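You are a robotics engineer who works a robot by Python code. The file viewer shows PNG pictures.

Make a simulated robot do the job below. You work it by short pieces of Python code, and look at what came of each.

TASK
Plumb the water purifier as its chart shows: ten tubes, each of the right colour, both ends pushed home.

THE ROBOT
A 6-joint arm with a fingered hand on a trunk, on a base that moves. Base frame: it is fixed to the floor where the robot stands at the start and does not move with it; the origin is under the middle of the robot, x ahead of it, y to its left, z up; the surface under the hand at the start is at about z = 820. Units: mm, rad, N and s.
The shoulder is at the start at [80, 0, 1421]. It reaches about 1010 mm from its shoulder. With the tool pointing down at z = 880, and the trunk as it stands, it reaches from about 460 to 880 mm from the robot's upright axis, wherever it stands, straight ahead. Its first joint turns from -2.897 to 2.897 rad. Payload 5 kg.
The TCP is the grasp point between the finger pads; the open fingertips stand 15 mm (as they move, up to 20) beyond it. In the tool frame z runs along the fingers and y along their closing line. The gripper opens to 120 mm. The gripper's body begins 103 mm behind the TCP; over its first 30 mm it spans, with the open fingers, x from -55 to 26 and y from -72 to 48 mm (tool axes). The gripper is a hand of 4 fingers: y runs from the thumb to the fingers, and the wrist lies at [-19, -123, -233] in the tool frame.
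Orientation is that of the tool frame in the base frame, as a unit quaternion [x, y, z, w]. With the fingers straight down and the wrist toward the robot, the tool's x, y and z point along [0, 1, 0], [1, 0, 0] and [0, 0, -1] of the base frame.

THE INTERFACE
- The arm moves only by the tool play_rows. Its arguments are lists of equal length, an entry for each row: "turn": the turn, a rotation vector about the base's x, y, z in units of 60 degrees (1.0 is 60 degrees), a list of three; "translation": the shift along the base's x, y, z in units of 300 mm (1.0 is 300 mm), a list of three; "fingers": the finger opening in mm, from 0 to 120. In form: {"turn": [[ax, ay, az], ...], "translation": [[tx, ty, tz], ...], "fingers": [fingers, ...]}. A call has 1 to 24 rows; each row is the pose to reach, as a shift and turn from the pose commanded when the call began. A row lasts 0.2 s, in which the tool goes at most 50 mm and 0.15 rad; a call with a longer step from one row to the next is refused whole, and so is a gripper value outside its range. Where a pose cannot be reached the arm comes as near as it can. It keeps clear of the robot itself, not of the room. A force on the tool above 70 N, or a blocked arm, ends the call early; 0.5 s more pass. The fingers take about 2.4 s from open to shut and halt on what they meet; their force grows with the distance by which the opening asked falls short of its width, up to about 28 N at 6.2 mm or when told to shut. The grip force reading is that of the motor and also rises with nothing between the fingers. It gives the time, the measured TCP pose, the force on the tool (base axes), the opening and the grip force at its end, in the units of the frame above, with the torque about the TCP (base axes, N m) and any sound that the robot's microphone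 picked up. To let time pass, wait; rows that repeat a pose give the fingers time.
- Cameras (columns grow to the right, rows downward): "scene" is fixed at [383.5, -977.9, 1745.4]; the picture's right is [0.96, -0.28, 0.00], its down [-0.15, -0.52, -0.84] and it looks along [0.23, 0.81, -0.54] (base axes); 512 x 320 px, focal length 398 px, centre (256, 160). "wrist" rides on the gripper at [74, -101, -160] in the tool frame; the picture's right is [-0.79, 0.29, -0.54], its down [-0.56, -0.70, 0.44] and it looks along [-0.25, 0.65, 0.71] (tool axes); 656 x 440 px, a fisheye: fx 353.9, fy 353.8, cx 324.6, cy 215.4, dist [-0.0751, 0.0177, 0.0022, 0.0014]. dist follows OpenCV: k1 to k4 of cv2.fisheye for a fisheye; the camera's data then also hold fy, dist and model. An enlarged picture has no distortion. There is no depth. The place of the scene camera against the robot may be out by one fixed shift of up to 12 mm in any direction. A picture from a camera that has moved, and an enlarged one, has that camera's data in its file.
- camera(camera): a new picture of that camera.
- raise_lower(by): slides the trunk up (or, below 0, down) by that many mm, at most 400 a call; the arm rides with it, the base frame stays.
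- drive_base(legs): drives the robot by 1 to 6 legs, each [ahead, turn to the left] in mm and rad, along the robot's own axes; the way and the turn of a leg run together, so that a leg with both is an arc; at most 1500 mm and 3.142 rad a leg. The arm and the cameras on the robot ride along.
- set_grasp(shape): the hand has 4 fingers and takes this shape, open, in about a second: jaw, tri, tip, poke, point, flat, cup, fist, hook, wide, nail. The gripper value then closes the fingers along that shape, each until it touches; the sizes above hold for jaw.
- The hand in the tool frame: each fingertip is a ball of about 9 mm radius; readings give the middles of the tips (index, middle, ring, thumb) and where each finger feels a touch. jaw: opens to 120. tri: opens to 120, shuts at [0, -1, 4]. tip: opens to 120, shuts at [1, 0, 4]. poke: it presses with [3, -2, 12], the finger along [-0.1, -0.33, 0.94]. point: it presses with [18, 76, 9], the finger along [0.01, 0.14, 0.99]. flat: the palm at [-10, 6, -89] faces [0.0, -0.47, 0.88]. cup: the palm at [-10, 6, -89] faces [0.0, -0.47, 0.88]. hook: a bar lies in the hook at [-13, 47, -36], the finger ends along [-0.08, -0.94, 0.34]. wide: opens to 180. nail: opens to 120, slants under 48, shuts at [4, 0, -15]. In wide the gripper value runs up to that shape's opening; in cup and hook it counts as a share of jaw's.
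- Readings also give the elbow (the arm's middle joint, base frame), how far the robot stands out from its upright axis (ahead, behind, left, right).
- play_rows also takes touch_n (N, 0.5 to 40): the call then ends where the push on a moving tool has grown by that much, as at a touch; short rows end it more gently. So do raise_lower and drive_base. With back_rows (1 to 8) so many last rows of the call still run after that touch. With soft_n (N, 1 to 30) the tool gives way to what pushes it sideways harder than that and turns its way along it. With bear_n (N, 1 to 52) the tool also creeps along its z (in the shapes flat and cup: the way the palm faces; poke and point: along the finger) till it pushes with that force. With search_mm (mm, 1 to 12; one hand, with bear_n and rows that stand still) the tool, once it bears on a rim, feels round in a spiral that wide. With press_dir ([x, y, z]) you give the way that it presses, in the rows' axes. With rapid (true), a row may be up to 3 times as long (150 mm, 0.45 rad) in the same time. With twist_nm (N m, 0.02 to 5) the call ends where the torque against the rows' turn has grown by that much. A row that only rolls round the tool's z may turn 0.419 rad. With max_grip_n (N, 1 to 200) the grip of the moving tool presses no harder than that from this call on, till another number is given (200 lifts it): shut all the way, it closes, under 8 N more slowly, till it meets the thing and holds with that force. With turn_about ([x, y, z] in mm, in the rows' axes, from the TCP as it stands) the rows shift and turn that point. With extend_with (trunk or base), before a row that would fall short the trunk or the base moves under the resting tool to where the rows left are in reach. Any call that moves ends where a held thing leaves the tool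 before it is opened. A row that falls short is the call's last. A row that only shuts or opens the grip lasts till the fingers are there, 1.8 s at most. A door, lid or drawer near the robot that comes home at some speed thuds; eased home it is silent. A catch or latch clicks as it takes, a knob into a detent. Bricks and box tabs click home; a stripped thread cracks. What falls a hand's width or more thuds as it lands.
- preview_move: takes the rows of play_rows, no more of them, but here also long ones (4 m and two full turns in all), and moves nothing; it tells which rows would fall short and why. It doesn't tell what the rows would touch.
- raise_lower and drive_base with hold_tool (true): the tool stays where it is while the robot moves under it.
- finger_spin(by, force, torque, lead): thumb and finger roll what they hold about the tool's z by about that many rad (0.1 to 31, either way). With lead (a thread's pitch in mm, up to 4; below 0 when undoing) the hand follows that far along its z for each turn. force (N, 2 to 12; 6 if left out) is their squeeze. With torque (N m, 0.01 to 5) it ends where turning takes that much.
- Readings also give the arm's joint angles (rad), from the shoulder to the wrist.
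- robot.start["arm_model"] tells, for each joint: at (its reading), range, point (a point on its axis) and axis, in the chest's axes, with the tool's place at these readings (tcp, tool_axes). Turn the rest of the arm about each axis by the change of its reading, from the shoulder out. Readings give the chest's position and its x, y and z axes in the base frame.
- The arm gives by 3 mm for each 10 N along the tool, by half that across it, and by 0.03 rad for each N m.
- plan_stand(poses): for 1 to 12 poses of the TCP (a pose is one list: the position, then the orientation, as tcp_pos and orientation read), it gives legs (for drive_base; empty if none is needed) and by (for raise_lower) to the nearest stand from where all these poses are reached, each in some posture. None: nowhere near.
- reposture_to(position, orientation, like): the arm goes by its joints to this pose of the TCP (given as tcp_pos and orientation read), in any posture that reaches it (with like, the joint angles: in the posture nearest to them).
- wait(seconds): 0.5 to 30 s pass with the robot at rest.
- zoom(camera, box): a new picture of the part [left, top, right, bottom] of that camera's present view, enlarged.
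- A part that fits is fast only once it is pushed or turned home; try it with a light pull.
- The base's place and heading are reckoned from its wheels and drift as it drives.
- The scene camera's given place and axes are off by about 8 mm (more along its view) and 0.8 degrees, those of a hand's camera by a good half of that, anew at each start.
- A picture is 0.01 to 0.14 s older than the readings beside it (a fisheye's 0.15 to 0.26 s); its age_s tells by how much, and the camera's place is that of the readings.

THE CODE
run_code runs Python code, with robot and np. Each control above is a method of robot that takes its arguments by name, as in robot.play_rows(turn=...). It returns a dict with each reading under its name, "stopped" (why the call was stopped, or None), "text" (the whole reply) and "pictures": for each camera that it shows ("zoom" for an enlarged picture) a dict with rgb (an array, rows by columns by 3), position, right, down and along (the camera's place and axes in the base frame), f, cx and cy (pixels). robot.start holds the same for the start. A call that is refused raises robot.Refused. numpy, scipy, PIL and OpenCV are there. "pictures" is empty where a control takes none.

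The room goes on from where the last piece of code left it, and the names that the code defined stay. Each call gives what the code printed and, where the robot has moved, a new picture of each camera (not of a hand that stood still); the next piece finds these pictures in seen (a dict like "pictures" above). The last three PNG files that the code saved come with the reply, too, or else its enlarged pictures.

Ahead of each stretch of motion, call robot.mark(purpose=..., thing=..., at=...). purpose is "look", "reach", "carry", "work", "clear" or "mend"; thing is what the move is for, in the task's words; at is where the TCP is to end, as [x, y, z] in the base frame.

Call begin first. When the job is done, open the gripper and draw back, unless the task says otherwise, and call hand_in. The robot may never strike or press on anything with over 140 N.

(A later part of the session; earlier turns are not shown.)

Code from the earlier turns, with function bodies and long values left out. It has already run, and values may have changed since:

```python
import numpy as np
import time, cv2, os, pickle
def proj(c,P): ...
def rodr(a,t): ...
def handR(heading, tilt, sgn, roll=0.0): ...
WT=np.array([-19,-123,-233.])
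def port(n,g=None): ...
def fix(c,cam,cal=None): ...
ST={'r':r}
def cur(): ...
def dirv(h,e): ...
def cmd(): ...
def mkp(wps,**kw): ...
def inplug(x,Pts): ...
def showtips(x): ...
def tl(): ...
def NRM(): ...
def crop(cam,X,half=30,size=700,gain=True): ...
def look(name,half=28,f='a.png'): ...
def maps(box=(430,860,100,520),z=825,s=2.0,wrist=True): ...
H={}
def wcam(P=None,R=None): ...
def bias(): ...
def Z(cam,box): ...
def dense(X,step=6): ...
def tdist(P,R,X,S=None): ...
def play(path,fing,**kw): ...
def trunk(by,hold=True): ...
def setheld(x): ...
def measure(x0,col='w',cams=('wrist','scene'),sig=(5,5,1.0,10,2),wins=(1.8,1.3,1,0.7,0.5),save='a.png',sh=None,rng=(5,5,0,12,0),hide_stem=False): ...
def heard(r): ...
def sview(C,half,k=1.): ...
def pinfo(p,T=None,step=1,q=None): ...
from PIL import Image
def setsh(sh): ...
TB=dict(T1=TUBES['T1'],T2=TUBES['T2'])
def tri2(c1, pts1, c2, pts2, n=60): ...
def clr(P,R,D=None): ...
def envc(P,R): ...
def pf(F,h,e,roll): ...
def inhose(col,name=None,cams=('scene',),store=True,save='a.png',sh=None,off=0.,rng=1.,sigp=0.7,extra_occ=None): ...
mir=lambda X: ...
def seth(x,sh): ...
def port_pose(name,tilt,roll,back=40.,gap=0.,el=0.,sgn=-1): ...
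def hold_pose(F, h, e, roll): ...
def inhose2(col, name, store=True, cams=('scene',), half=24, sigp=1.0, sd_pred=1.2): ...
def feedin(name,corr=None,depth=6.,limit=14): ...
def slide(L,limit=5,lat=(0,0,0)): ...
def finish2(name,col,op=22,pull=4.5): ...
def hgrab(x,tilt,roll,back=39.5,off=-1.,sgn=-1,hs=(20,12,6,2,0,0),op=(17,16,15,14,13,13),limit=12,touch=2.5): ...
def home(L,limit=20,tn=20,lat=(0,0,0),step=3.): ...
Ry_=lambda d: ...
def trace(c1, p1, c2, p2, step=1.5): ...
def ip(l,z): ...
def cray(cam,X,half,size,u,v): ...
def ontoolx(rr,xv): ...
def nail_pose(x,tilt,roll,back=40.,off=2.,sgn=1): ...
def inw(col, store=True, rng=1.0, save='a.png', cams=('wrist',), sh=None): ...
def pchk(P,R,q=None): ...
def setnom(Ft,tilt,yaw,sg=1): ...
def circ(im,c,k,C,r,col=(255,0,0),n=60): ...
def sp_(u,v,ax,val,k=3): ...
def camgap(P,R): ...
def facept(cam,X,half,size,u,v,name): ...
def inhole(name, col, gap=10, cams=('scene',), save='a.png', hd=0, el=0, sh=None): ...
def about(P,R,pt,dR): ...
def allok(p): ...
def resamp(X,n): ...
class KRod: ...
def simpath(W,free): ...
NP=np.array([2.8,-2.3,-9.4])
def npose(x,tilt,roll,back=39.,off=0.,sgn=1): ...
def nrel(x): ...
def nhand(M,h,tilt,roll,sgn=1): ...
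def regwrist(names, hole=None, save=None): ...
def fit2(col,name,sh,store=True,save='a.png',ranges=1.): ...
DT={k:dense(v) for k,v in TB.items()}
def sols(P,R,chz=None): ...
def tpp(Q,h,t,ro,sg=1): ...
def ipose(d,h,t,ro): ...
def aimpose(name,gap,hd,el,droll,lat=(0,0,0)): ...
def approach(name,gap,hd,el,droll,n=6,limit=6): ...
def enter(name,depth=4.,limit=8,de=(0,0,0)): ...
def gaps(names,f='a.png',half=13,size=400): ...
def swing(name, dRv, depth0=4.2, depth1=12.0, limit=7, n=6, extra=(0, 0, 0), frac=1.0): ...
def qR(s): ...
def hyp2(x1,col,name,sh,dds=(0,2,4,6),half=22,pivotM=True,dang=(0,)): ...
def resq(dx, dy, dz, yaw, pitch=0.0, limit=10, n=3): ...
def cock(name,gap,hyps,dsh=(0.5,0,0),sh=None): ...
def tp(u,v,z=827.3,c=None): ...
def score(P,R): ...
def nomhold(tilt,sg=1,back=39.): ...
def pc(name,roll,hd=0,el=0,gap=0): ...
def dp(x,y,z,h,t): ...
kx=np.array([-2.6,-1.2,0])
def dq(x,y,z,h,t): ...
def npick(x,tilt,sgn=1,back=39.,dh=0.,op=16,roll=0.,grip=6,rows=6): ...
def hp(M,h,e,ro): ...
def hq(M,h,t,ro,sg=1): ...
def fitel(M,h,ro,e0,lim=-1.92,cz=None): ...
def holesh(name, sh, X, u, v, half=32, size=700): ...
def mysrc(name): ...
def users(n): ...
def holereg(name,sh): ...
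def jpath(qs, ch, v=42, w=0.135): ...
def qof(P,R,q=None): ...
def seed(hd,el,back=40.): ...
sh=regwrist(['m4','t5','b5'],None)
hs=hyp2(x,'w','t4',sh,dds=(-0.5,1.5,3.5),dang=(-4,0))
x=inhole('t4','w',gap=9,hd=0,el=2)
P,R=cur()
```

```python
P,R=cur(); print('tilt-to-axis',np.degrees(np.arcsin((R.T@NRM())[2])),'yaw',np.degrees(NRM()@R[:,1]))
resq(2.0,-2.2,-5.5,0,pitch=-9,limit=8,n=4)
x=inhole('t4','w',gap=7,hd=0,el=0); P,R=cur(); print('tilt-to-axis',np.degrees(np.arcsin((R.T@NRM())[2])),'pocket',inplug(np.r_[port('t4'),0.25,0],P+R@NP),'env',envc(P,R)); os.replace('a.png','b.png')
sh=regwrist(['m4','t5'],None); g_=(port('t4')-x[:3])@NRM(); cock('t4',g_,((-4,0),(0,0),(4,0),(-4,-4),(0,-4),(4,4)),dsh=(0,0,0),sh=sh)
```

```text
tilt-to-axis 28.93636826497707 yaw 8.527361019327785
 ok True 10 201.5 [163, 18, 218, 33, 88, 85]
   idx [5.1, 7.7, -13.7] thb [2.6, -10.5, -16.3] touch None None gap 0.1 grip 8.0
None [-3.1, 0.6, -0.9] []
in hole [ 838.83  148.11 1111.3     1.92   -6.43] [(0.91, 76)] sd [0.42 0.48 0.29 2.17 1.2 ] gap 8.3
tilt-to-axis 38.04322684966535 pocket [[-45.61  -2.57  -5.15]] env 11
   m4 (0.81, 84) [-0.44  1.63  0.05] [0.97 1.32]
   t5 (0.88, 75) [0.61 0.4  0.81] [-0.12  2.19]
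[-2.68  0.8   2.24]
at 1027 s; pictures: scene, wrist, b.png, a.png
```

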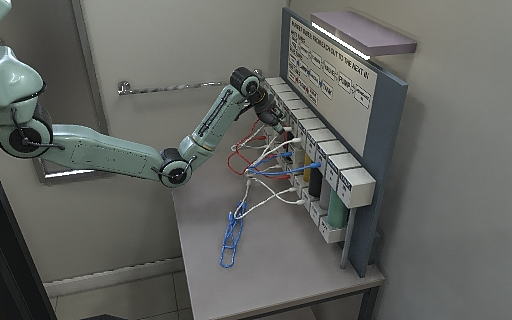

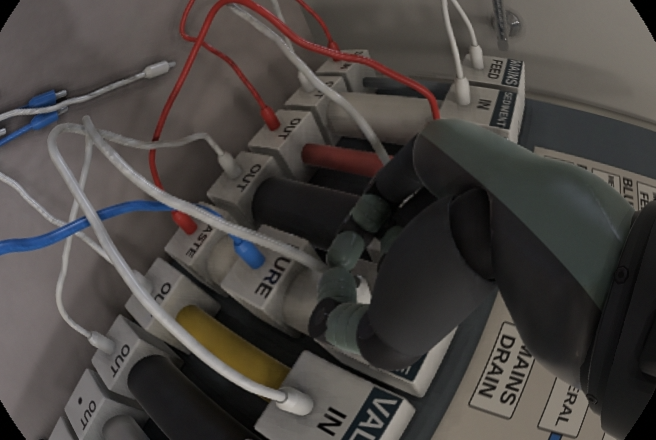

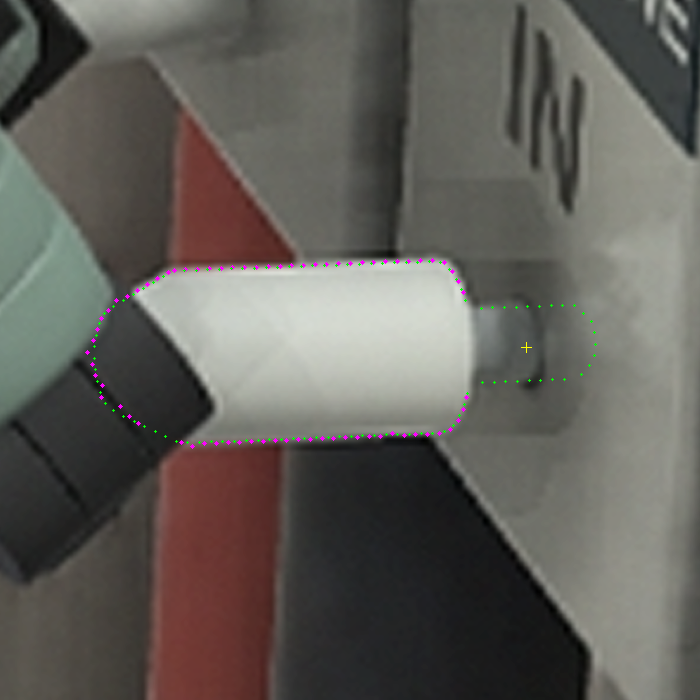

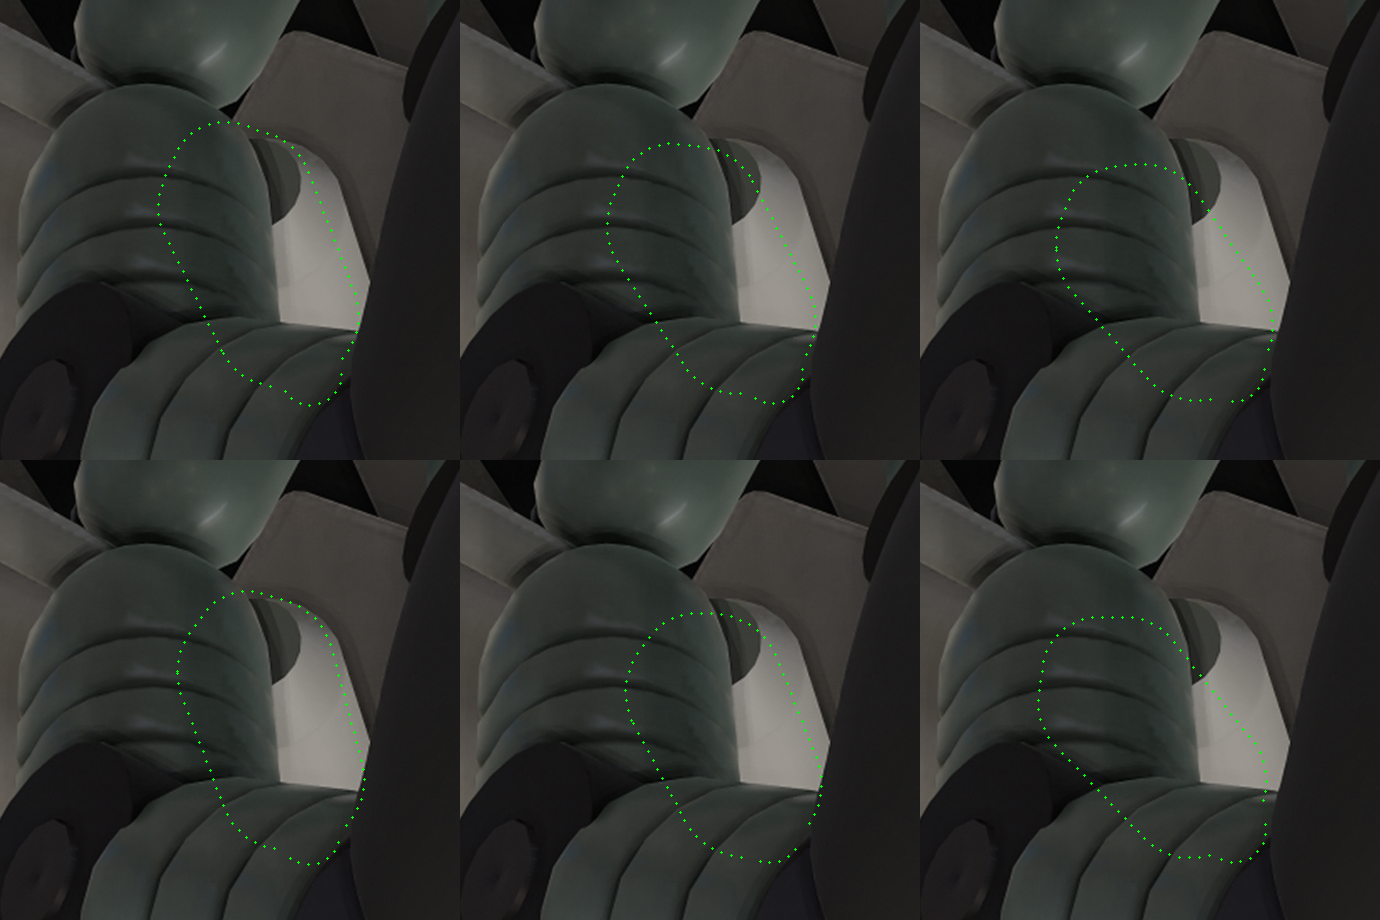

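```python
def fpush(n=9,step=2.5,gain=0.7,limit=14,fmax=24,lat0=(0,0,0),latmax=6.):
    P0=cur()[0]; tot=np.zeros(3); snap=False; F=np.array(ST['r']['wrist_force'])
    for i in range(n):
        d=np.clip(gain*F*[0,1,1],-1.3,1.3)+(np.array(lat0,float) if i==0 else 0)
        if np.linalg.norm(tot+d)>latmax: d=d*0
        tot+=d; s=step if -F[0]<fmax-4 else 0.5
        r=play([(cmd()[0]+NRM()*s+d,cmd()[1])],0,max_grip_n=limit); F=np.array(r['wrist_force']); h=heard(r); t=np.array(r['fingertips'])
        print(' ',i,(cur()[0]-P0).round(1),F,'tips %.1f'%np.linalg.norm(t[0]-t[3]),h,r['stopped'] or '')
        if any('snap' in l or 'click' in l for l in h): snap=True
        if r['stopped'] or -F[0]>fmax or (snap and -F[0]>14): break
    return snap
ok=fpush(9,lat0=(0,-0.5,-1.2),limit=12); print(ok)
x=inhole('t4','w',gap=1 if ok else 4,hd=0,el=0)
```

```text
0 [ 1.7  0.1 -2.3] [-4.2 -0.4 -0.7] tips 17.8 [] 
  1 [ 3.4  0.3 -0.7] [-5.6 -0.5 -1.3] tips 17.8 [] 
  2 [ 5.5  0.8 -2.4] [-8.  -0.5 -0.7] tips 17.8 [] 
  3 [ 7.3 -0.2 -2. ] [-9.6 -0.6 -1.6] tips 17.6 [] 
  4 [ 7.7  0.3 -2.5] [-11.9  -0.3  -0.9] tips 17.6 [] 
  5 [11.1  0.5 -2.6] [-12.3  -0.9  -2.2] tips 16.8 ['heard: snap'] 
  6 [12.2  0.5 -4.5] [-16.8   0.3  -1.6] tips 16.9 [] 
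True
in hole [ 845.39  147.6  1110.29   18.72   -9.82] [(0.85, 72)] sd [0.33 0.45 0.26 0.97 0.6 ] gap 1.7
at 1031 s; pictures: scene, wrist, a.png
```

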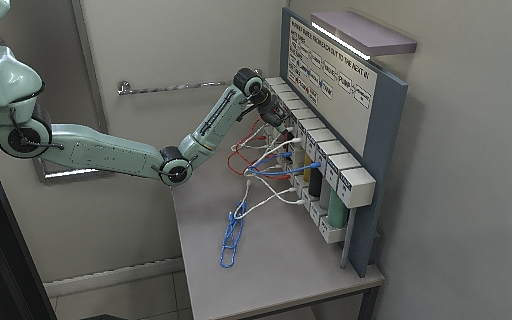

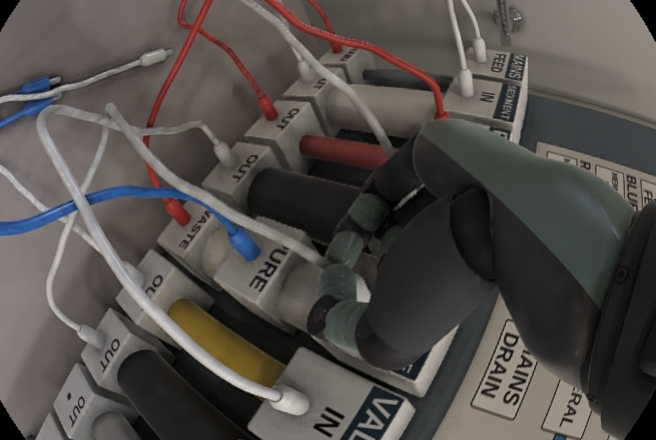

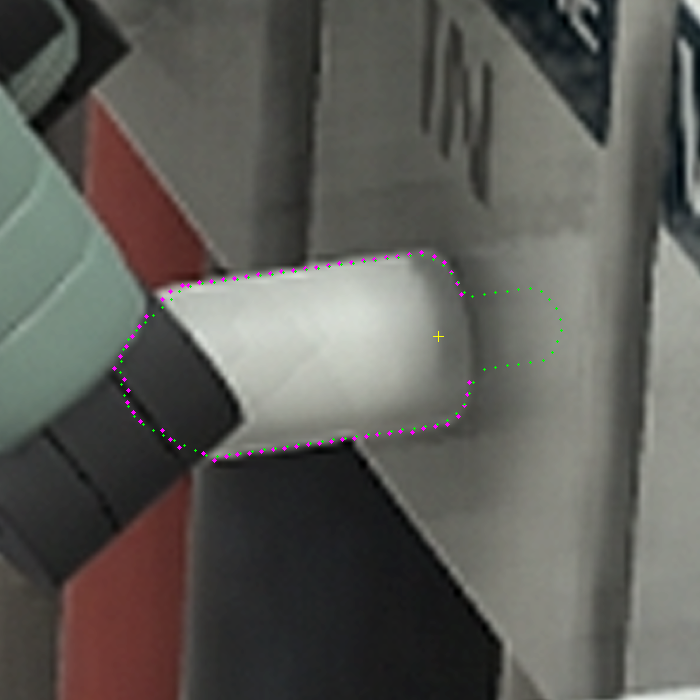

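```python
r=finish2('t4','w',op=22,pull=5)
look('t4',25,'b.png')
maps((440,900,-300,400),825,1.5,wrist=False)
```

```text
pull [0.79, 1.83, 2.51] [-5.9 -1.7 -0.7]
   idx [3.9, 21.2, -13.5] thb [2.8, -21.9, -16.6] touch None None gap 22.9 grip 0.1
 F [-0.5, 1.1, 0.4]
at 1033 s; pictures: scene, wrist, b.png, map.png
```

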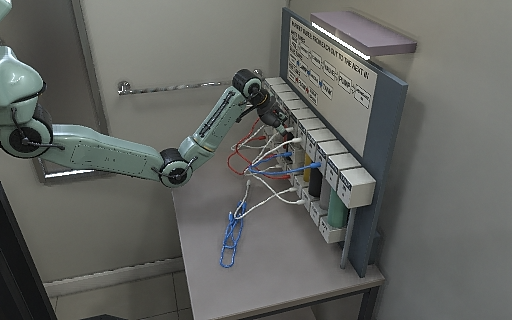

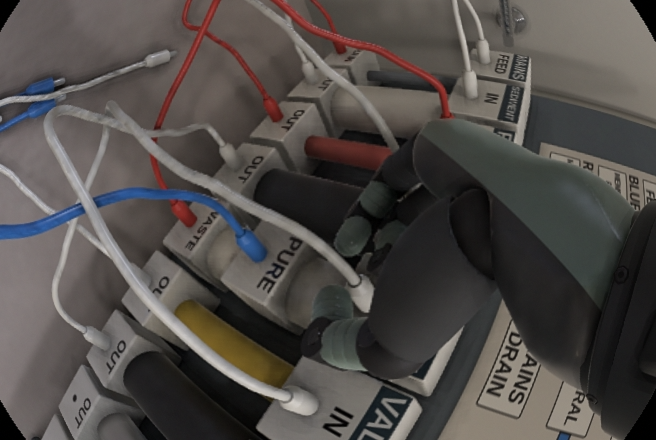

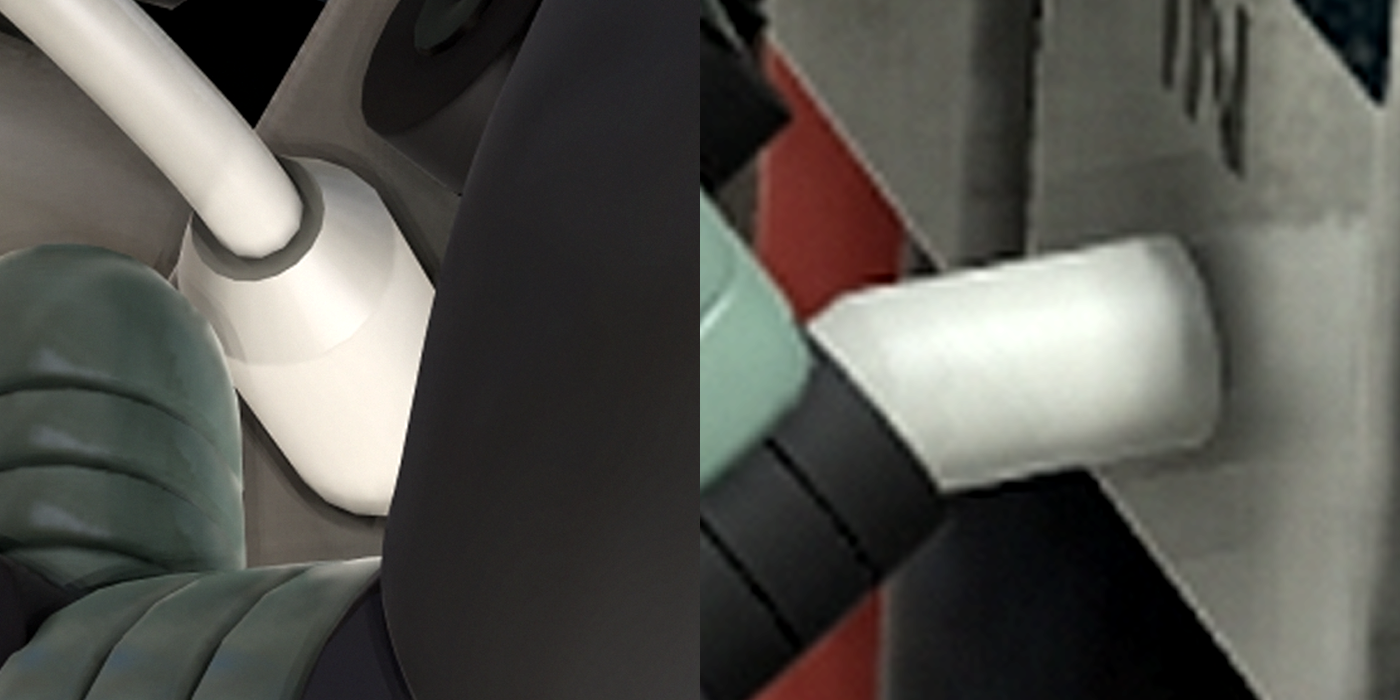

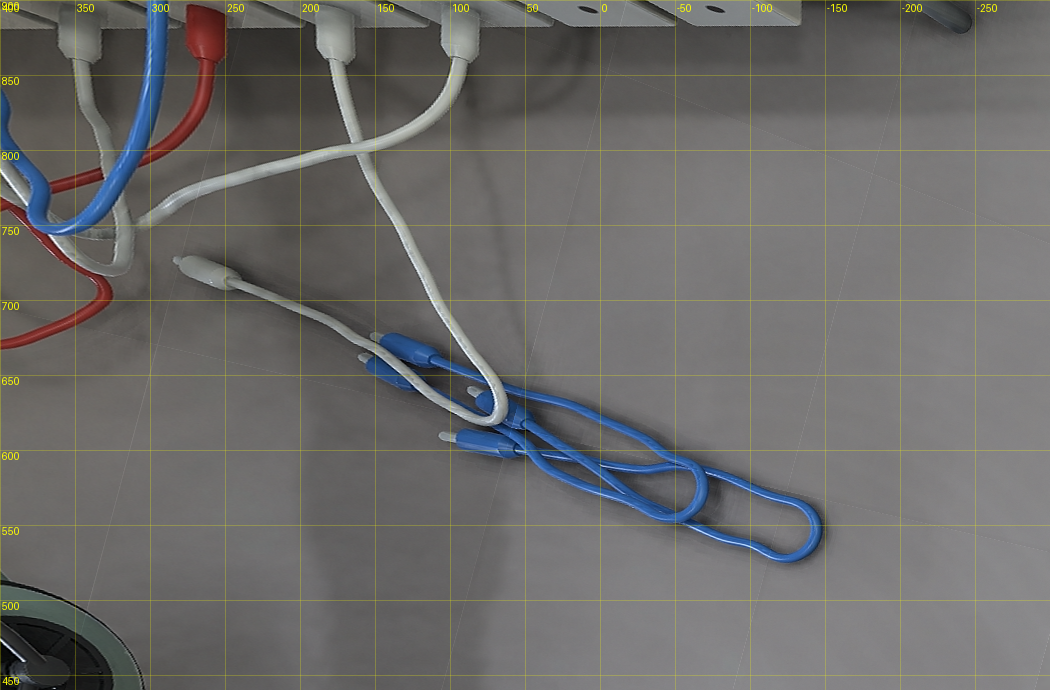

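```python
cS=fix(Z('scene',[205,125,315,235]),'scene'); cW=fix(wcam(),'wrist')
im=np.clip(cv2.resize(cS['rgb'],None,fx=2.6,fy=2.6,interpolation=cv2.INTER_CUBIC).astype(float)*1.5,0,255).astype(np.uint8)
for n,X in TB.items():
    for u,v in proj(cS,X)*2.6: cv2.circle(im,(int(u),int(v)),3,(0,255,0),-1)
Image.fromarray(im).save('a.png')
xF=measure(np.r_[724,277,827.3,68,0],'w',cams=('scene','wrist'),sig=(5,5,0.5,10,2),rng=(8,8,0,12,0),save='b.png')
print(TB['T10'].round())
```

```text
plug [721.94 269.94 825.19  69.48  -2.63] [(0.89, 74), (0.33, 120)] sd [0.09 0.25 0.21 0.16 0.43]
[[846. 456. 910.]
 [816. 456. 910.]
 [765. 452. 897.]
 [715. 440. 868.]
 [680. 420. 850.]
 [665. 385. 838.]
 [675. 340. 830.]
 [695. 315. 835.]
 [735. 308. 872.]
 [775. 303. 902.]
 [816. 302. 910.]
 [846. 302. 910.]]
at 1033 s; pictures: a.png, b.png
```

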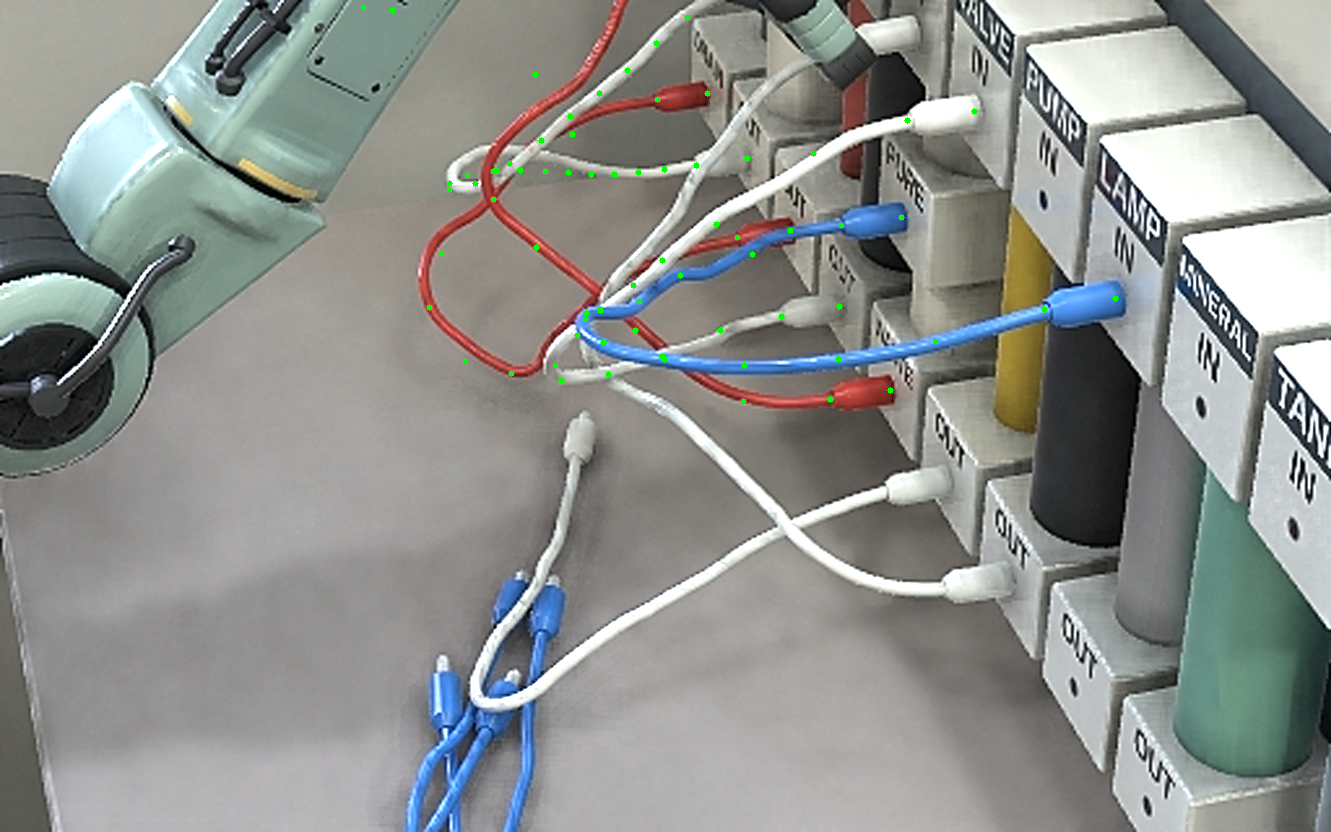

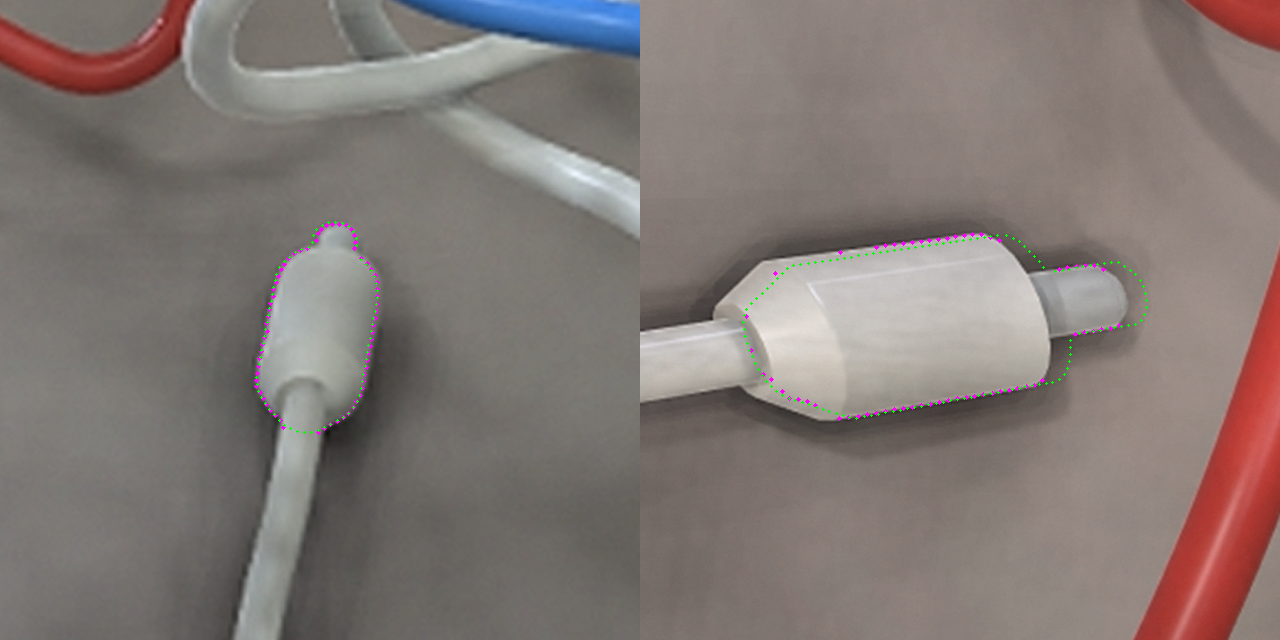

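```python
pS=np.array([(945,588),(880,582),(820,555),(780,520),(720,455),(665,405),(620,380),(595,360),(590,330),(610,290),(650,245),(700,170),(750,105),(810,62)])/2.6
A_=tri2(cW,[(65,322),(53,295),(60,255),(75,220),(95,170),(106,135),(112,104)],cS,pS[:9])
B_=tri2(cW,[(120,125),(140,152),(175,175),(215,187),(255,210),(300,232),(330,255)],cS,pS[7:])
pF=np.array([(575,465),(563,520),(548,560),(520,610),(490,650),(476,685),(490,703),(525,697),(560,660),(610,622),(680,590),(740,552),(810,515),(885,492)])/2.6
C_=tri2(cW,[(135,66),(110,78),(85,88),(55,95),(25,98),(3,98)],cS,pF[:7])
D_=tri2(cW,[(3,172),(30,200),(60,222),(90,240),(115,258)],cS,pF[7:])
```

```text
(65, 322) [788.9  -5.9 920.1] 0.1
(53, 295) [759.3  12.9 932.5] 0.0
(60, 255) [740.1  46.1 946.3] 0.0
(75, 220) [733.7  74.  946.5] 0.0
(95, 170) [720.3 110.3 949.7] 0.0
(106, 135) [709.  133.2 947.7] 0.1
(112, 104) [695.1 148.6 954.5] 1.6
(120, 125) [697.8 134.  997.5] 0.0
(140, 152) [ 711.   128.  1020.7] 0.0
(175, 175) [ 726.6  129.8 1040.8] 0.0
(215, 187) [ 741.3  138.1 1054.6] 0.0
(255, 210) [ 756.5  140.7 1072.6] 0.1
(300, 232) [ 776.7  147.  1087.8] 0.1
(330, 255) [ 795.1  148.4 1098.8] 0.0
(135, 66) [705.9 229.9 820.9] 0.0
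(110, 78) [694.2 193.4 837.4] 0.0
(85, 88) [682.5 165.  841.9] 0.0
(55, 95) [664.9 137.3 837.6] 0.0
(25, 98) [643.3 112.5 831.1] 0.0
(3, 98) [624.5  95.8 815. ] 0.0
(3, 172) [673.2  53.1 870.3] 0.1
(30, 200) [708.6  54.8 883.4] 0.1
(60, 222) [741.4  60.7 895.4] 0.0
(90, 240) [773.   67.7 902.8] 0.1
(115, 258) [803.1  70.6 907.1] 0.1
at 1033 s; pictures: none, as the robot has not moved
```

```python
T5=np.array([(847,-6,910),(817,-6,911),(789,-4,919),(759,13,932),(740,46,945),(733,74,947),(720,110,949),(707,135,950),(694,145,965),(698,134,997),(711,128,1021),(727,130,1041),(741,138,1055),(757,141,1073),(777,147,1088),(795,148,1099),(817,148,1109),(847,148,1110)],float)
TB['T5']=T5; DT['T5']=dense(T5)
T4p=np.array([(847,71,910),(817,71,909),(773,68,902),(741,61,895),(709,55,883),(673,53,868),(640,50,853),(617,55,845),(617,78,843),(643,115,839),(665,140,838),(682,168,838),(694,196,833),(711,243,828)],float)
xF=np.r_[722.5,272,827.3,69.5,-1.5]
ALL=np.vstack([DT[k] for k in ('T2','T3','T9','T6','T5','T10')]+[dense(T4p[:7])])
res=[]
for back in (39,60,80):
  for sg in (1,):
    for tilt in range(0,71,10):
      for roll in (-10,-5,0,5,10,20):
        for yw in (-15,0,15,30):
            xx=xF.copy(); xx[:3]=xF[:3]-back*dirv(xF[3],0)+[0,0,(back-39)*0.12]; xx[3]+=yw; xx[4]=0
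            P,R,up=npose(xx,tilt,roll,0,0,sg); e,t=score(P,R)
            if e>0 and t>-5: res.append((min(e+12,t),back,sg,tilt,roll,yw,round(e),round(t),P,R))
res.sort(key=lambda r:-r[0]); print(len(res))
for b_ in (39,60,80):
    for r_ in [r for r in res if r[1]==b_][:8]: print(r_[1:8],sols(r_[8],r_[9])[:1],tdist(r_[8],r_[9],ALL)[1:])
```

```text
20
(39, 1, 20, -10, -15, 1, 7) [[-0.5, 0.36, 1.57, -0.59, -1.26, 1.19, 95]] (np.int64(11), array([714.29, 210.71, 946.79]))
(39, 1, 20, -5, -15, 4, 3) [[-0.47, 0.38, 1.57, -0.5, -1.32, 1.16, 99]] (np.int64(11), array([714.77, 163.71, 935.25]))
(39, 1, 20, -10, 0, 1, -2) [[-0.41, 0.32, 1.64, -0.35, -1.14, 0.87, 93]] (np.int64(11), array([718.98, 167.47, 933.2 ]))
(39, 1, 20, 0, -15, 5, -4) [[-0.45, 0.41, 1.56, -0.41, -1.37, 1.14, 103]] (np.int64(11), array([718.98, 167.47, 933.2 ]))
(60, 1, 30, -10, -15, 2, 9) [[-0.43, 0.24, 1.69, -0.49, -1.1, 1.22, 85]] (np.int64(11), array([698.29, 148.96, 944.47]))
(60, 1, 30, -5, -15, 1, 5) [[-0.41, 0.27, 1.69, -0.4, -1.17, 1.19, 91]] (np.int64(11), array([698.29, 148.96, 944.47]))
(60, 1, 20, -10, -15, 3, 3) [[-0.47, 0.32, 1.63, -0.57, -1.27, 1.16, 96]] (np.int64(11), array([702.29, 152.56, 941.81]))
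(60, 1, 10, -10, -15, 4, 3) [[-0.51, 0.41, 1.54, -0.65, -1.41, 1.1, 102]] (np.int64(2), array([729.28, 195.72, 935.54]))
(60, 1, 30, -10, 0, 2, -2) [[-0.32, 0.22, 1.72, -0.17, -1.0, 0.84, 82]] (np.int64(11), array([702.29, 152.56, 941.81]))
(60, 1, 20, -5, -15, 7, -3) [[-0.45, 0.35, 1.63, -0.48, -1.33, 1.13, 99]] (np.int64(11), array([702.29, 152.56, 941.81]))
(80, 1, 30, -10, -15, 4, 9) [[-0.4, 0.21, 1.74, -0.46, -1.11, 1.18, 88]] (np.int64(11), array([686.3 , 138.17, 952.46]))
(80, 1, 30, -5, -15, 4, 5) [[-0.38, 0.24, 1.74, -0.37, -1.18, 1.15, 92]] (np.int64(11), array([686.3 , 138.17, 952.46]))
(80, 1, 30, 0, -15, 1, 3) [[-0.35, 0.27, 1.74, -0.29, -1.25, 1.13, 97]] (np.int64(11), array([690.3 , 141.77, 949.8 ]))
(80, 1, 30, -10, 0, 4, 1) [[-0.29, 0.2, 1.76, -0.13, -1.01, 0.8, 85]] (np.int64(11), array([690.3 , 141.77, 949.8 ]))
(80, 1, 20, -10, -15, 6, 0) [[-0.45, 0.29, 1.69, -0.55, -1.28, 1.12, 97]] (np.int64(11), array([694.3 , 145.37, 947.14]))
(80, 1, 30, -5, 0, 4, -1) [[-0.27, 0.23, 1.75, -0.07, -1.1, 0.79, 90]] (np.int64(11), array([694.3 , 145.37, 947.14]))
(80, 1, 30, 0, 0, 1, -2) [[-0.25, 0.27, 1.73, -0.02, -1.19, 0.79, 94]] (np.int64(11), array([694.3 , 145.37, 947.14]))
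(80, 1, 0, -10, -15, 7, -3) [[-0.52, 0.46, 1.49, -0.73, -1.54, 1.01, 109]] (np.int64(11), array([706.35, 156.21, 939.34]))
at 1033 s; pictures: none, as the robot has not moved
```

```python
res=[]
for back in (39,43):
    for tilt in range(8,40,4):
      for roll in (-14,-11,-8,-5):
        for yw in (-30,-22,-15,-8):
            xx=xF.copy(); xx[:3]=xF[:3]-back*dirv(xF[3],0); xx[3]+=yw; xx[4]=0
            P,R,up=npose(xx,tilt,roll,0,0,1); e,t=score(P,R); t2=score(P+[-12,0,14],R)[1]
            if e>0.5: res.append((min(t,t2+3),back,tilt,roll,yw,round(e),round(t),round(t2),P,R))
res.sort(key=lambda r:-r[0])
for r_ in res[:12]: print(r_[1:8],tdist(r_[8],r_[9],ALL)[1:])
```

```text
(39, 28, -8, -30, 1, 20, 20) (np.int64(2), array([725.53, 199.47, 938.35]))
(43, 28, -8, -30, 1, 19, 22) (np.int64(2), array([723.19, 171.22, 931.15]))
(39, 28, -5, -30, 1, 18, 20) (np.int64(2), array([727.4 , 174.98, 929.1 ]))
(43, 24, -8, -30, 2, 17, 17) (np.int64(2), array([725.53, 199.47, 938.35]))
(43, 28, -5, -30, 1, 17, 19) (np.int64(2), array([723.19, 171.22, 931.15]))
(39, 28, -8, -22, 1, 16, 16) (np.int64(2), array([727.4 , 174.98, 929.1 ]))
(39, 24, -8, -30, 2, 16, 15) (np.int64(2), array([725.53, 199.47, 938.35]))
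(39, 24, -5, -30, 4, 15, 15) (np.int64(2), array([729.28, 195.72, 935.54]))
(43, 28, -8, -22, 1, 15, 18) (np.int64(2), array([727.4 , 174.98, 929.1 ]))
(43, 24, -5, -30, 4, 14, 17) (np.int64(2), array([727.4 , 174.98, 929.1 ]))
(43, 24, -8, -22, 2, 13, 13) (np.int64(11), array([710.56, 159.96, 937.29]))
(39, 28, -5, -22, 1, 13, 15) (np.int64(11), array([710.56, 159.96, 937.29]))
at 1033 s; pictures: none, as the robot has not moved
```

```python
xx=xF.copy(); xx[:3]=xF[:3]-40*dirv(xF[3],0)+kx; xx[3]-=27; xx[4]=0
Pg,Rg,_=npose(xx,21,-8,0,0,1); print(score(Pg,Rg),sols(Pg,Rg))
Pc,Rc=cmd(); ch=np.array(ST['r']['chest position'])
R1=rodr(np.array([0,1.,0]),np.radians(-10))@Rc
p0=mkp([(Pc+[-4,3,14],Rc),(Pc+[-30,8,30],Rc),(np.array([700,170,1150.]),R1)],v=40,w=0.1)
qa=qof(*p0[-1]); Pb=Pg+[-110,-5,40]; qb=qof(Pb,Rg,[-0.5,0.36,0,1.57,-0.59,-1.26,1.19]); print(qa.round(2),qb.round(2))
DC={k:DT[k] for k in DT}; DC['T4']=dense(T4p); best=[]
for d1 in (-0.1,0,0.1):
  for d2 in (-0.35,-0.2,-0.05):
    for d4 in (0.15,0.3,0.42):
      for d6 in (-0.2,0,0.2):
        dq_=np.array([d1,d2,0,d4,0,d6,0]); pj=jpath([qa,(qa+qb)/2+dq_,qb],ch); e=min(envc(*a) for a in pj); t=min(min(clr(a[0],a[1],DC)) for a in pj[:-2:2]); Lp=sum(np.linalg.norm(b[0]-a[0]) for a,b in zip(pj[:-1],pj[1:]))
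        best.append((min(e,t,35)-Lp*0.03,dq_,e,t,round(Lp)))
best.sort(key=lambda b:-b[0])
for b in best[:4]: print(b[1:])
pj=jpath([qa,(qa+qb)/2+best[0][1],qb],ch); p1=mkp([(Pg+[-50,-3,24],Rg),(Pg+[-8,0,17],Rg)],start=pj[-1],v=25,w=0.1); p=p0+pj+p1; TC=dict(TB); TC['T4']=T4p; print(len(p0),len(pj),len(p1),allok(p)); pinfo(p,TC,3)
```

```text
(np.float64(1.9120148217241422), np.float64(13.255107853236819)) [[-0.54, 0.41, 1.51, -0.69, -1.4, 1.41, 99]]
[-0.29  0.78  0.    2.04  0.1  -1.94 -1.42] [-0.67  0.22  0.    1.91 -0.74 -1.63  1.35]
(array([ 0. , -0.2,  0. ,  0.3,  0. ,  0.2,  0. ]), 42, 52, 308)
(array([ 0.  , -0.2 ,  0.  ,  0.15,  0.  ,  0.  ,  0.  ]), 42, 43, 311)
(array([ 0. , -0.2,  0. ,  0.3,  0. ,  0. ,  0. ]), 42, 69, 320)
(array([ 0.  , -0.05,  0.  ,  0.15,  0.  , -0.2 ,  0.  ]), 42, 53, 323)
6 19 6 True
0  [ 812.  144. 1103.] [-0.18  0.94  1.52  0.2  -1.76 -1.47] arm 181 env 8 T2 19 T5 -4
3  [ 732.  163. 1141.] [-0.25  0.83  1.9   0.14 -1.91 -1.42] arm 170 env 94 
6  [ 690.  173. 1132.] [-0.31  0.71  2.09  0.06 -1.89 -1.29] arm 142 env 135 
9  [ 658.  180. 1080.] [-0.36  0.54  2.2  -0.06 -1.75 -0.91] arm 126 env 157 
12  [ 628.  188. 1034.] [-0.42  0.39  2.26 -0.18 -1.64 -0.5 ] arm 144 env 183 
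15  [ 607.  198. 1005.] [-0.47  0.3   2.27 -0.31 -1.59 -0.07] arm 162 env 180 
18  [599. 211. 979.] [-0.53  0.26  2.24 -0.45 -1.59  0.37] arm 170 env 155 
21  [599. 223. 928.] [-0.6   0.23  2.11 -0.59 -1.6   0.84] arm 166 env 108 
24  [599. 226. 858.] [-0.67  0.22  1.91 -0.74 -1.63  1.35] arm 140 env 42 
27  [650. 228. 845.] [-0.6   0.3   1.75 -0.71 -1.54  1.36] arm 119 env 29 
30  [701. 231. 835.] [-0.55  0.4   1.57 -0.69 -1.44  1.38] arm 107 env 19 T2 21 T3 19 T9 8 T5 28 T4 6
at 1033 s; pictures: none, as the robot has not moved
```

```python
robot.mark(purpose='clear',thing='white tube at MEMBRANE IN',at=[700,170,1150])
r=play(p0,22); print(r['stopped'],r['wrist_force'])
robot.mark(purpose='reach',thing='free end of the VALVE OUT tube, hose behind its plug',at=Pg.round().tolist())
r=play(pj,18); print(r['stopped'],r['wrist_force'])
r=play(p1+p1[-1:],16); print(r['stopped'],r['wrist_force'],heard(r))
xF=measure(xF+np.r_[kx,0,0],'w',cams=('wrist',),sig=(5,5,0.6,10,3),rng=(6,6,0,8,0)); nrel(xF); showtips(xF)
```

```text
None [-0.2, -0.6, 0.0]
None [-0.5, 0.3, 0.0]
None [-0.6, 0.4, 0.1] []
plug [718.44 266.81 827.49  68.6   -4.4 ] [(0.99, 104)] sd [0.3  0.25 0.5  0.92 1.3 ]
  pocket: 37.3 behind, -3.9 to +y, 14.3 above; tilt 19 yaw -25
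  tips (fwd,left,up) [-45.12 -11.26  20.59 -32.47  20.58  18.11] touch [None, None]
at 1041 s; pictures: scene, wrist, a.png
```

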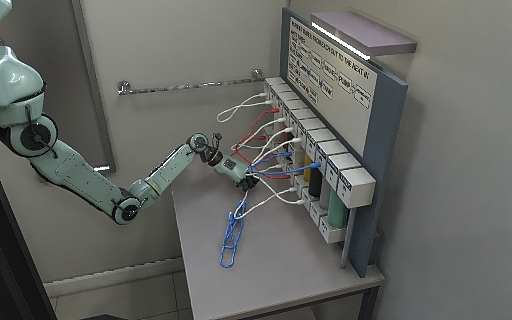

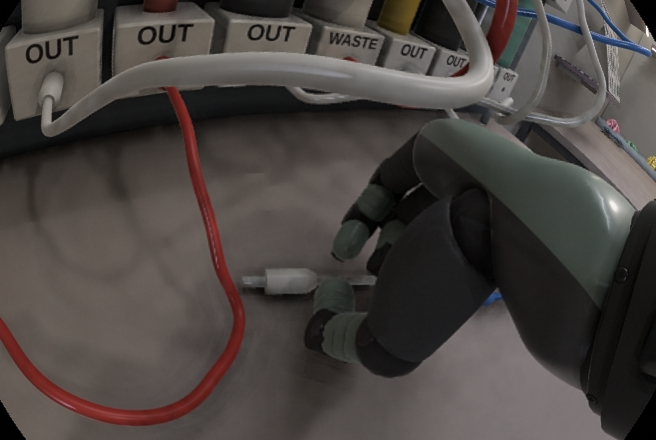

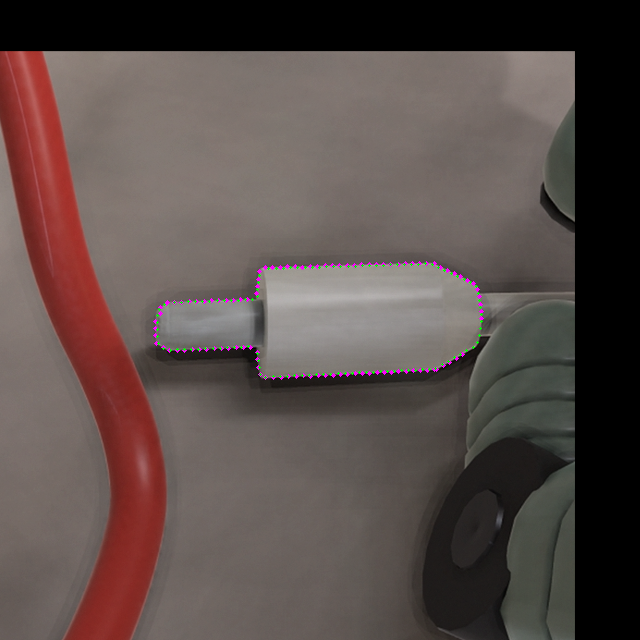

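```python
Mg=xF[:3]-42.5*dirv(xF[3],xF[4])+[0,0,-1.8]; Rg2=handR(xF[3]-24,21,1,-7); Pg=Mg-Rg2@NP-bias(); print(Mg,score(Pg,Rg2))
r=play([(Pg+[0,0,b],Rg2) for b in (11,6,2,0,0)],[16,15,14,13,13],touch_n=2.5); print(r['stopped'],r['wrist_force']); showtips(xF)
r=play([cmd()]*5,0,max_grip_n=6); tl(); t=np.array(r['fingertips']); print('tips apart %.1f'%np.linalg.norm(t[0]-t[3]),r['wrist_force'])
xF=measure(xF+[0,0,0,-8,0],'w',cams=('wrist',),sig=(5,5,1.5,10,5),rng=(5,8,0,12,0)); nrel(xF); showtips(xF); setheld(xF)
```

```text
[702.98 227.36 828.95] (np.float64(4.771037547372316), np.float64(12.460874191095897))
None [0.9, 0.2, -0.2]
  tips (fwd,left,up) [-51.02 -16.29   6.31 -39.8   15.04   3.51] touch [None, None]
   idx [5.3, 8.3, -12.9] thb [3.1, -10.9, -15.5] touch None None gap 0.0 grip 5.9
tips apart 19.5 [0.1, -1.0, 0.5]
plug [726.36 263.56 827.53  56.82  -3.71] [(1.0, 110)] sd [0.41 0.31 0.64 0.72 0.91]
  pocket: 44.6 behind, 0.5 to +y, -1.1 above; tilt 23 yaw -12
  tips (fwd,left,up) [-45.93 -10.56   4.39 -44.79   8.89   3.64] touch [None, None]
at 1044 s; pictures: scene, wrist, a.png
```

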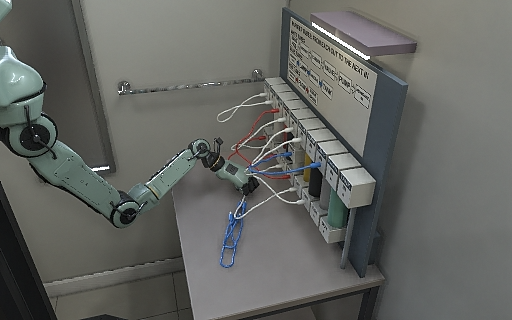

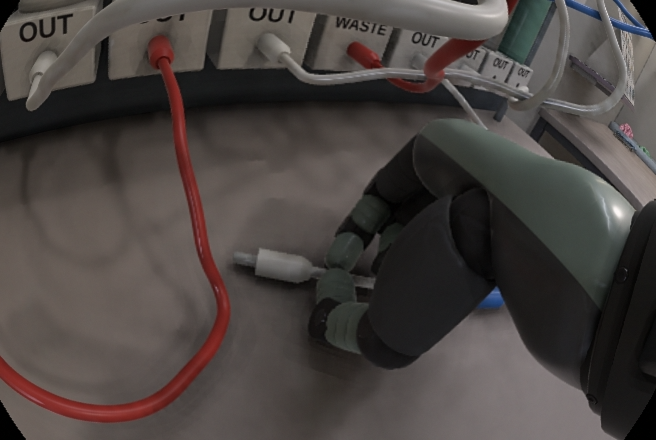

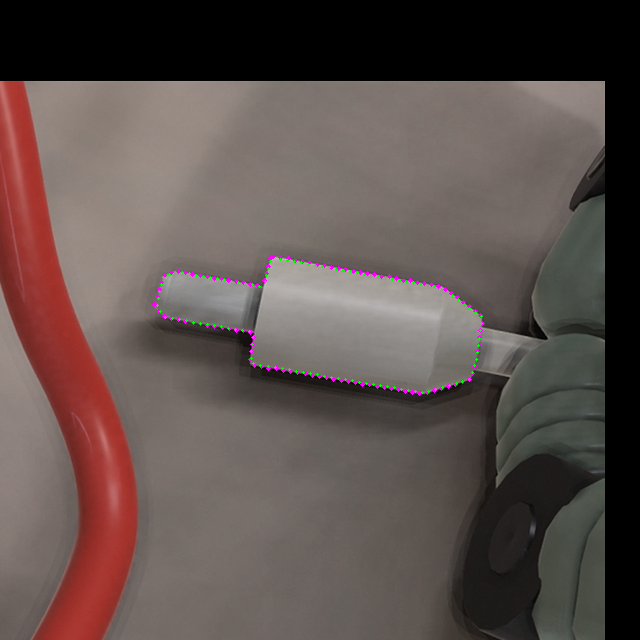

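```python
H['at']=np.array([np.cos(np.radians(18)),0,np.sin(np.radians(18))]); H['Ft']=NP+44*H['at']
Pc,Rc=cmd(); M0=Pc+Rc@NP
wps=[(Pc+[-6,0,7],Rc),(Pc+[-45,-3,16],Rc),hp((605,220,858),58,5,-5),hp((570,190,890),60,15,-3)]
p=mkp(wps,v=28,w=0.1); print(len(p),allok(p)); pinfo(p,TB,2)
cz=1430
W_=[((570,190,1030),60,15,-3),((565,95,1085),35,35,0),((590,-10,1130),18,38,0),((660,-45,1140),14,26,0),(port('t6')-[88,10,0],12,10,0),(port('t6')-[44,0,0],0,0,0),(port('t6')-[56,0,12],0,-15,0)]
for w_ in W_:
    P,R=hp(*w_); print(np.round(w_[0]),w_[1:],sols(P,R,cz)[:1],round(np.linalg.norm(P+R@WT-[80,0,cz])),clr(P,R),envc(P,R))
```

```text
8 True
0  [698. 223. 824.] [-0.53  0.37  1.59 -0.65 -1.41  1.34] arm 102 env 9 T3 15 T9 17 T5 27
2  [654. 221. 837.] [-0.55  0.28  1.78 -0.63 -1.47  1.28] arm 115 env 22 
4  [611. 216. 850.] [-0.52  0.15  1.99 -0.47 -1.44  1.12] arm 134 env 35 
6  [579. 195. 876.] [-0.43  0.03  2.18 -0.3  -1.39  1.07] arm 159 env 54 
7  [574. 191. 881.] [-0.42  0.01  2.21 -0.27 -1.38  1.07] arm 164 env 58 
[ 570  190 1030] (60, 15, -3) [[-0.42, 0.01, 2.21, -0.27, -1.38, 1.07, 280]] 407 [208, 108, 245, 85, 113, 95, 98] 198
[ 565   95 1085] (35, 35, 0) [[-0.31, -0.14, 2.38, -0.42, -1.25, 1.52, 309]] 355 [288, 200, 337, 126, 202, 91, 150] 233
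[ 590  -10 1130] (18, 38, 0) [[-0.15, -0.04, 2.4, -0.52, -1.36, 1.59, 303]] 347 [377, 271, 406, 171, 276, 104, 198] 246
[ 660  -45 1140] (14, 26, 0) [[-0.08, 0.26, 2.2, -0.53, -1.61, 1.41, 247]] 412 [393, 267, 406, 146, 291, 76, 182] 176
[ 760.  -16. 1110.] (12, 10, 0) [[-0.14, 0.57, 1.69, -0.62, -1.71, 1.4, 212]] 555 [321, 200, 344, 54, 239, 17, 116] 75
[ 804.   -6. 1110.] (0, 0, 0) [[-0.18, 0.84, 1.24, -0.72, -1.82, 1.58, 144]] 654 [279, 179, 329, 28, 227, 23, 102] 33
[ 792.   -6. 1098.] (0, -15, 0) [[-0.17, 0.97, 0.98, -0.69, -1.93, 1.5, 99]] 697 [277, 174, 323, 27, 219, 19, 101] 35
at 1044 s; pictures: none, as the robot has not moved
```

```python
robot.mark(purpose='carry',thing='white tube from VALVE OUT, second end, to PUMP IN',at=hp(*W_[4])[0].round().tolist())
r=play(p,0,max_grip_n=6); tl(); print(r['stopped'],r['wrist_force'],heard(r))
if not r['stopped']:
    r=trunk(140,False); tl()
    p=mkp([hp(*w_) for w_ in W_[1:5]],v=26,w=0.08); print(len(p),allok(p))
    if allok(p):
        r=play(p[:-4],0,max_grip_n=6); tl(); print(r['stopped'],r['wrist_force'],heard(r))
        if not r['stopped'] and np.linalg.norm(r['wrist_force'])<2.5: r=play(p[-4:]+p[-1:],0,max_grip_n=6,touch_n=3); tl(); print(r['stopped'],r['wrist_force'],heard(r))
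        setnom(NP+43*np.array([0.98,0,0.17]),10,0); x=inw('w',save='c.png',rng=1.3)
        Image.fromarray(sview([740,20,1020],190,1.0)).save('a.png')
```

```text
idx [5.5, 7.7, -12.9] thb [3.1, -10.9, -15.5] touch None None gap 0.0 grip 5.8
None [0.2, 0.2, 0.3] []
t 1048.5 stop None tcp [575.8, 192.7, 1018.6] F [0.0, 0.5, -0.7] T [-0.01, -0.01, 0.02] gap 0.0 grip 6.5 q [-0.42  0.01  2.21 -0.28 -1.38  1.07] chest 1429.0
    fingertips: [[5.6, 8.1, -12.7], [-10.9, -2.4, -68.7], [-33.7, -4.4, -78.0], [3.1, -10.9, -15.5]]
   idx [5.6, 8.1, -12.7] thb [3.1, -10.9, -15.5] touch None None gap 0.0 grip 6.5
21 True
   idx [5.2, 6.8, -12.6] thb [3.1, -10.9, -15.5] touch None None gap 0.0 grip 5.5
None [-0.5, -0.1, -0.4] []
   idx [5.2, 6.8, -12.6] thb [3.1, -10.9, -15.5] touch None None gap 0.0 grip 5.4
None [-0.3, 0.3, -0.1] []
held [ 788.71   -6.75 1140.27   18.37   41.78] [(0.93, 98)] sd [0.88 1.27 1.87 1.43 1.2 ] Ft [ 45.4   -5.23 -19.89] tilt -13.7 yaw -4.5 back 41.6 off [1.  0.1 4. ]
at 1056 s; pictures: scene, wrist, c.png, a.png
```

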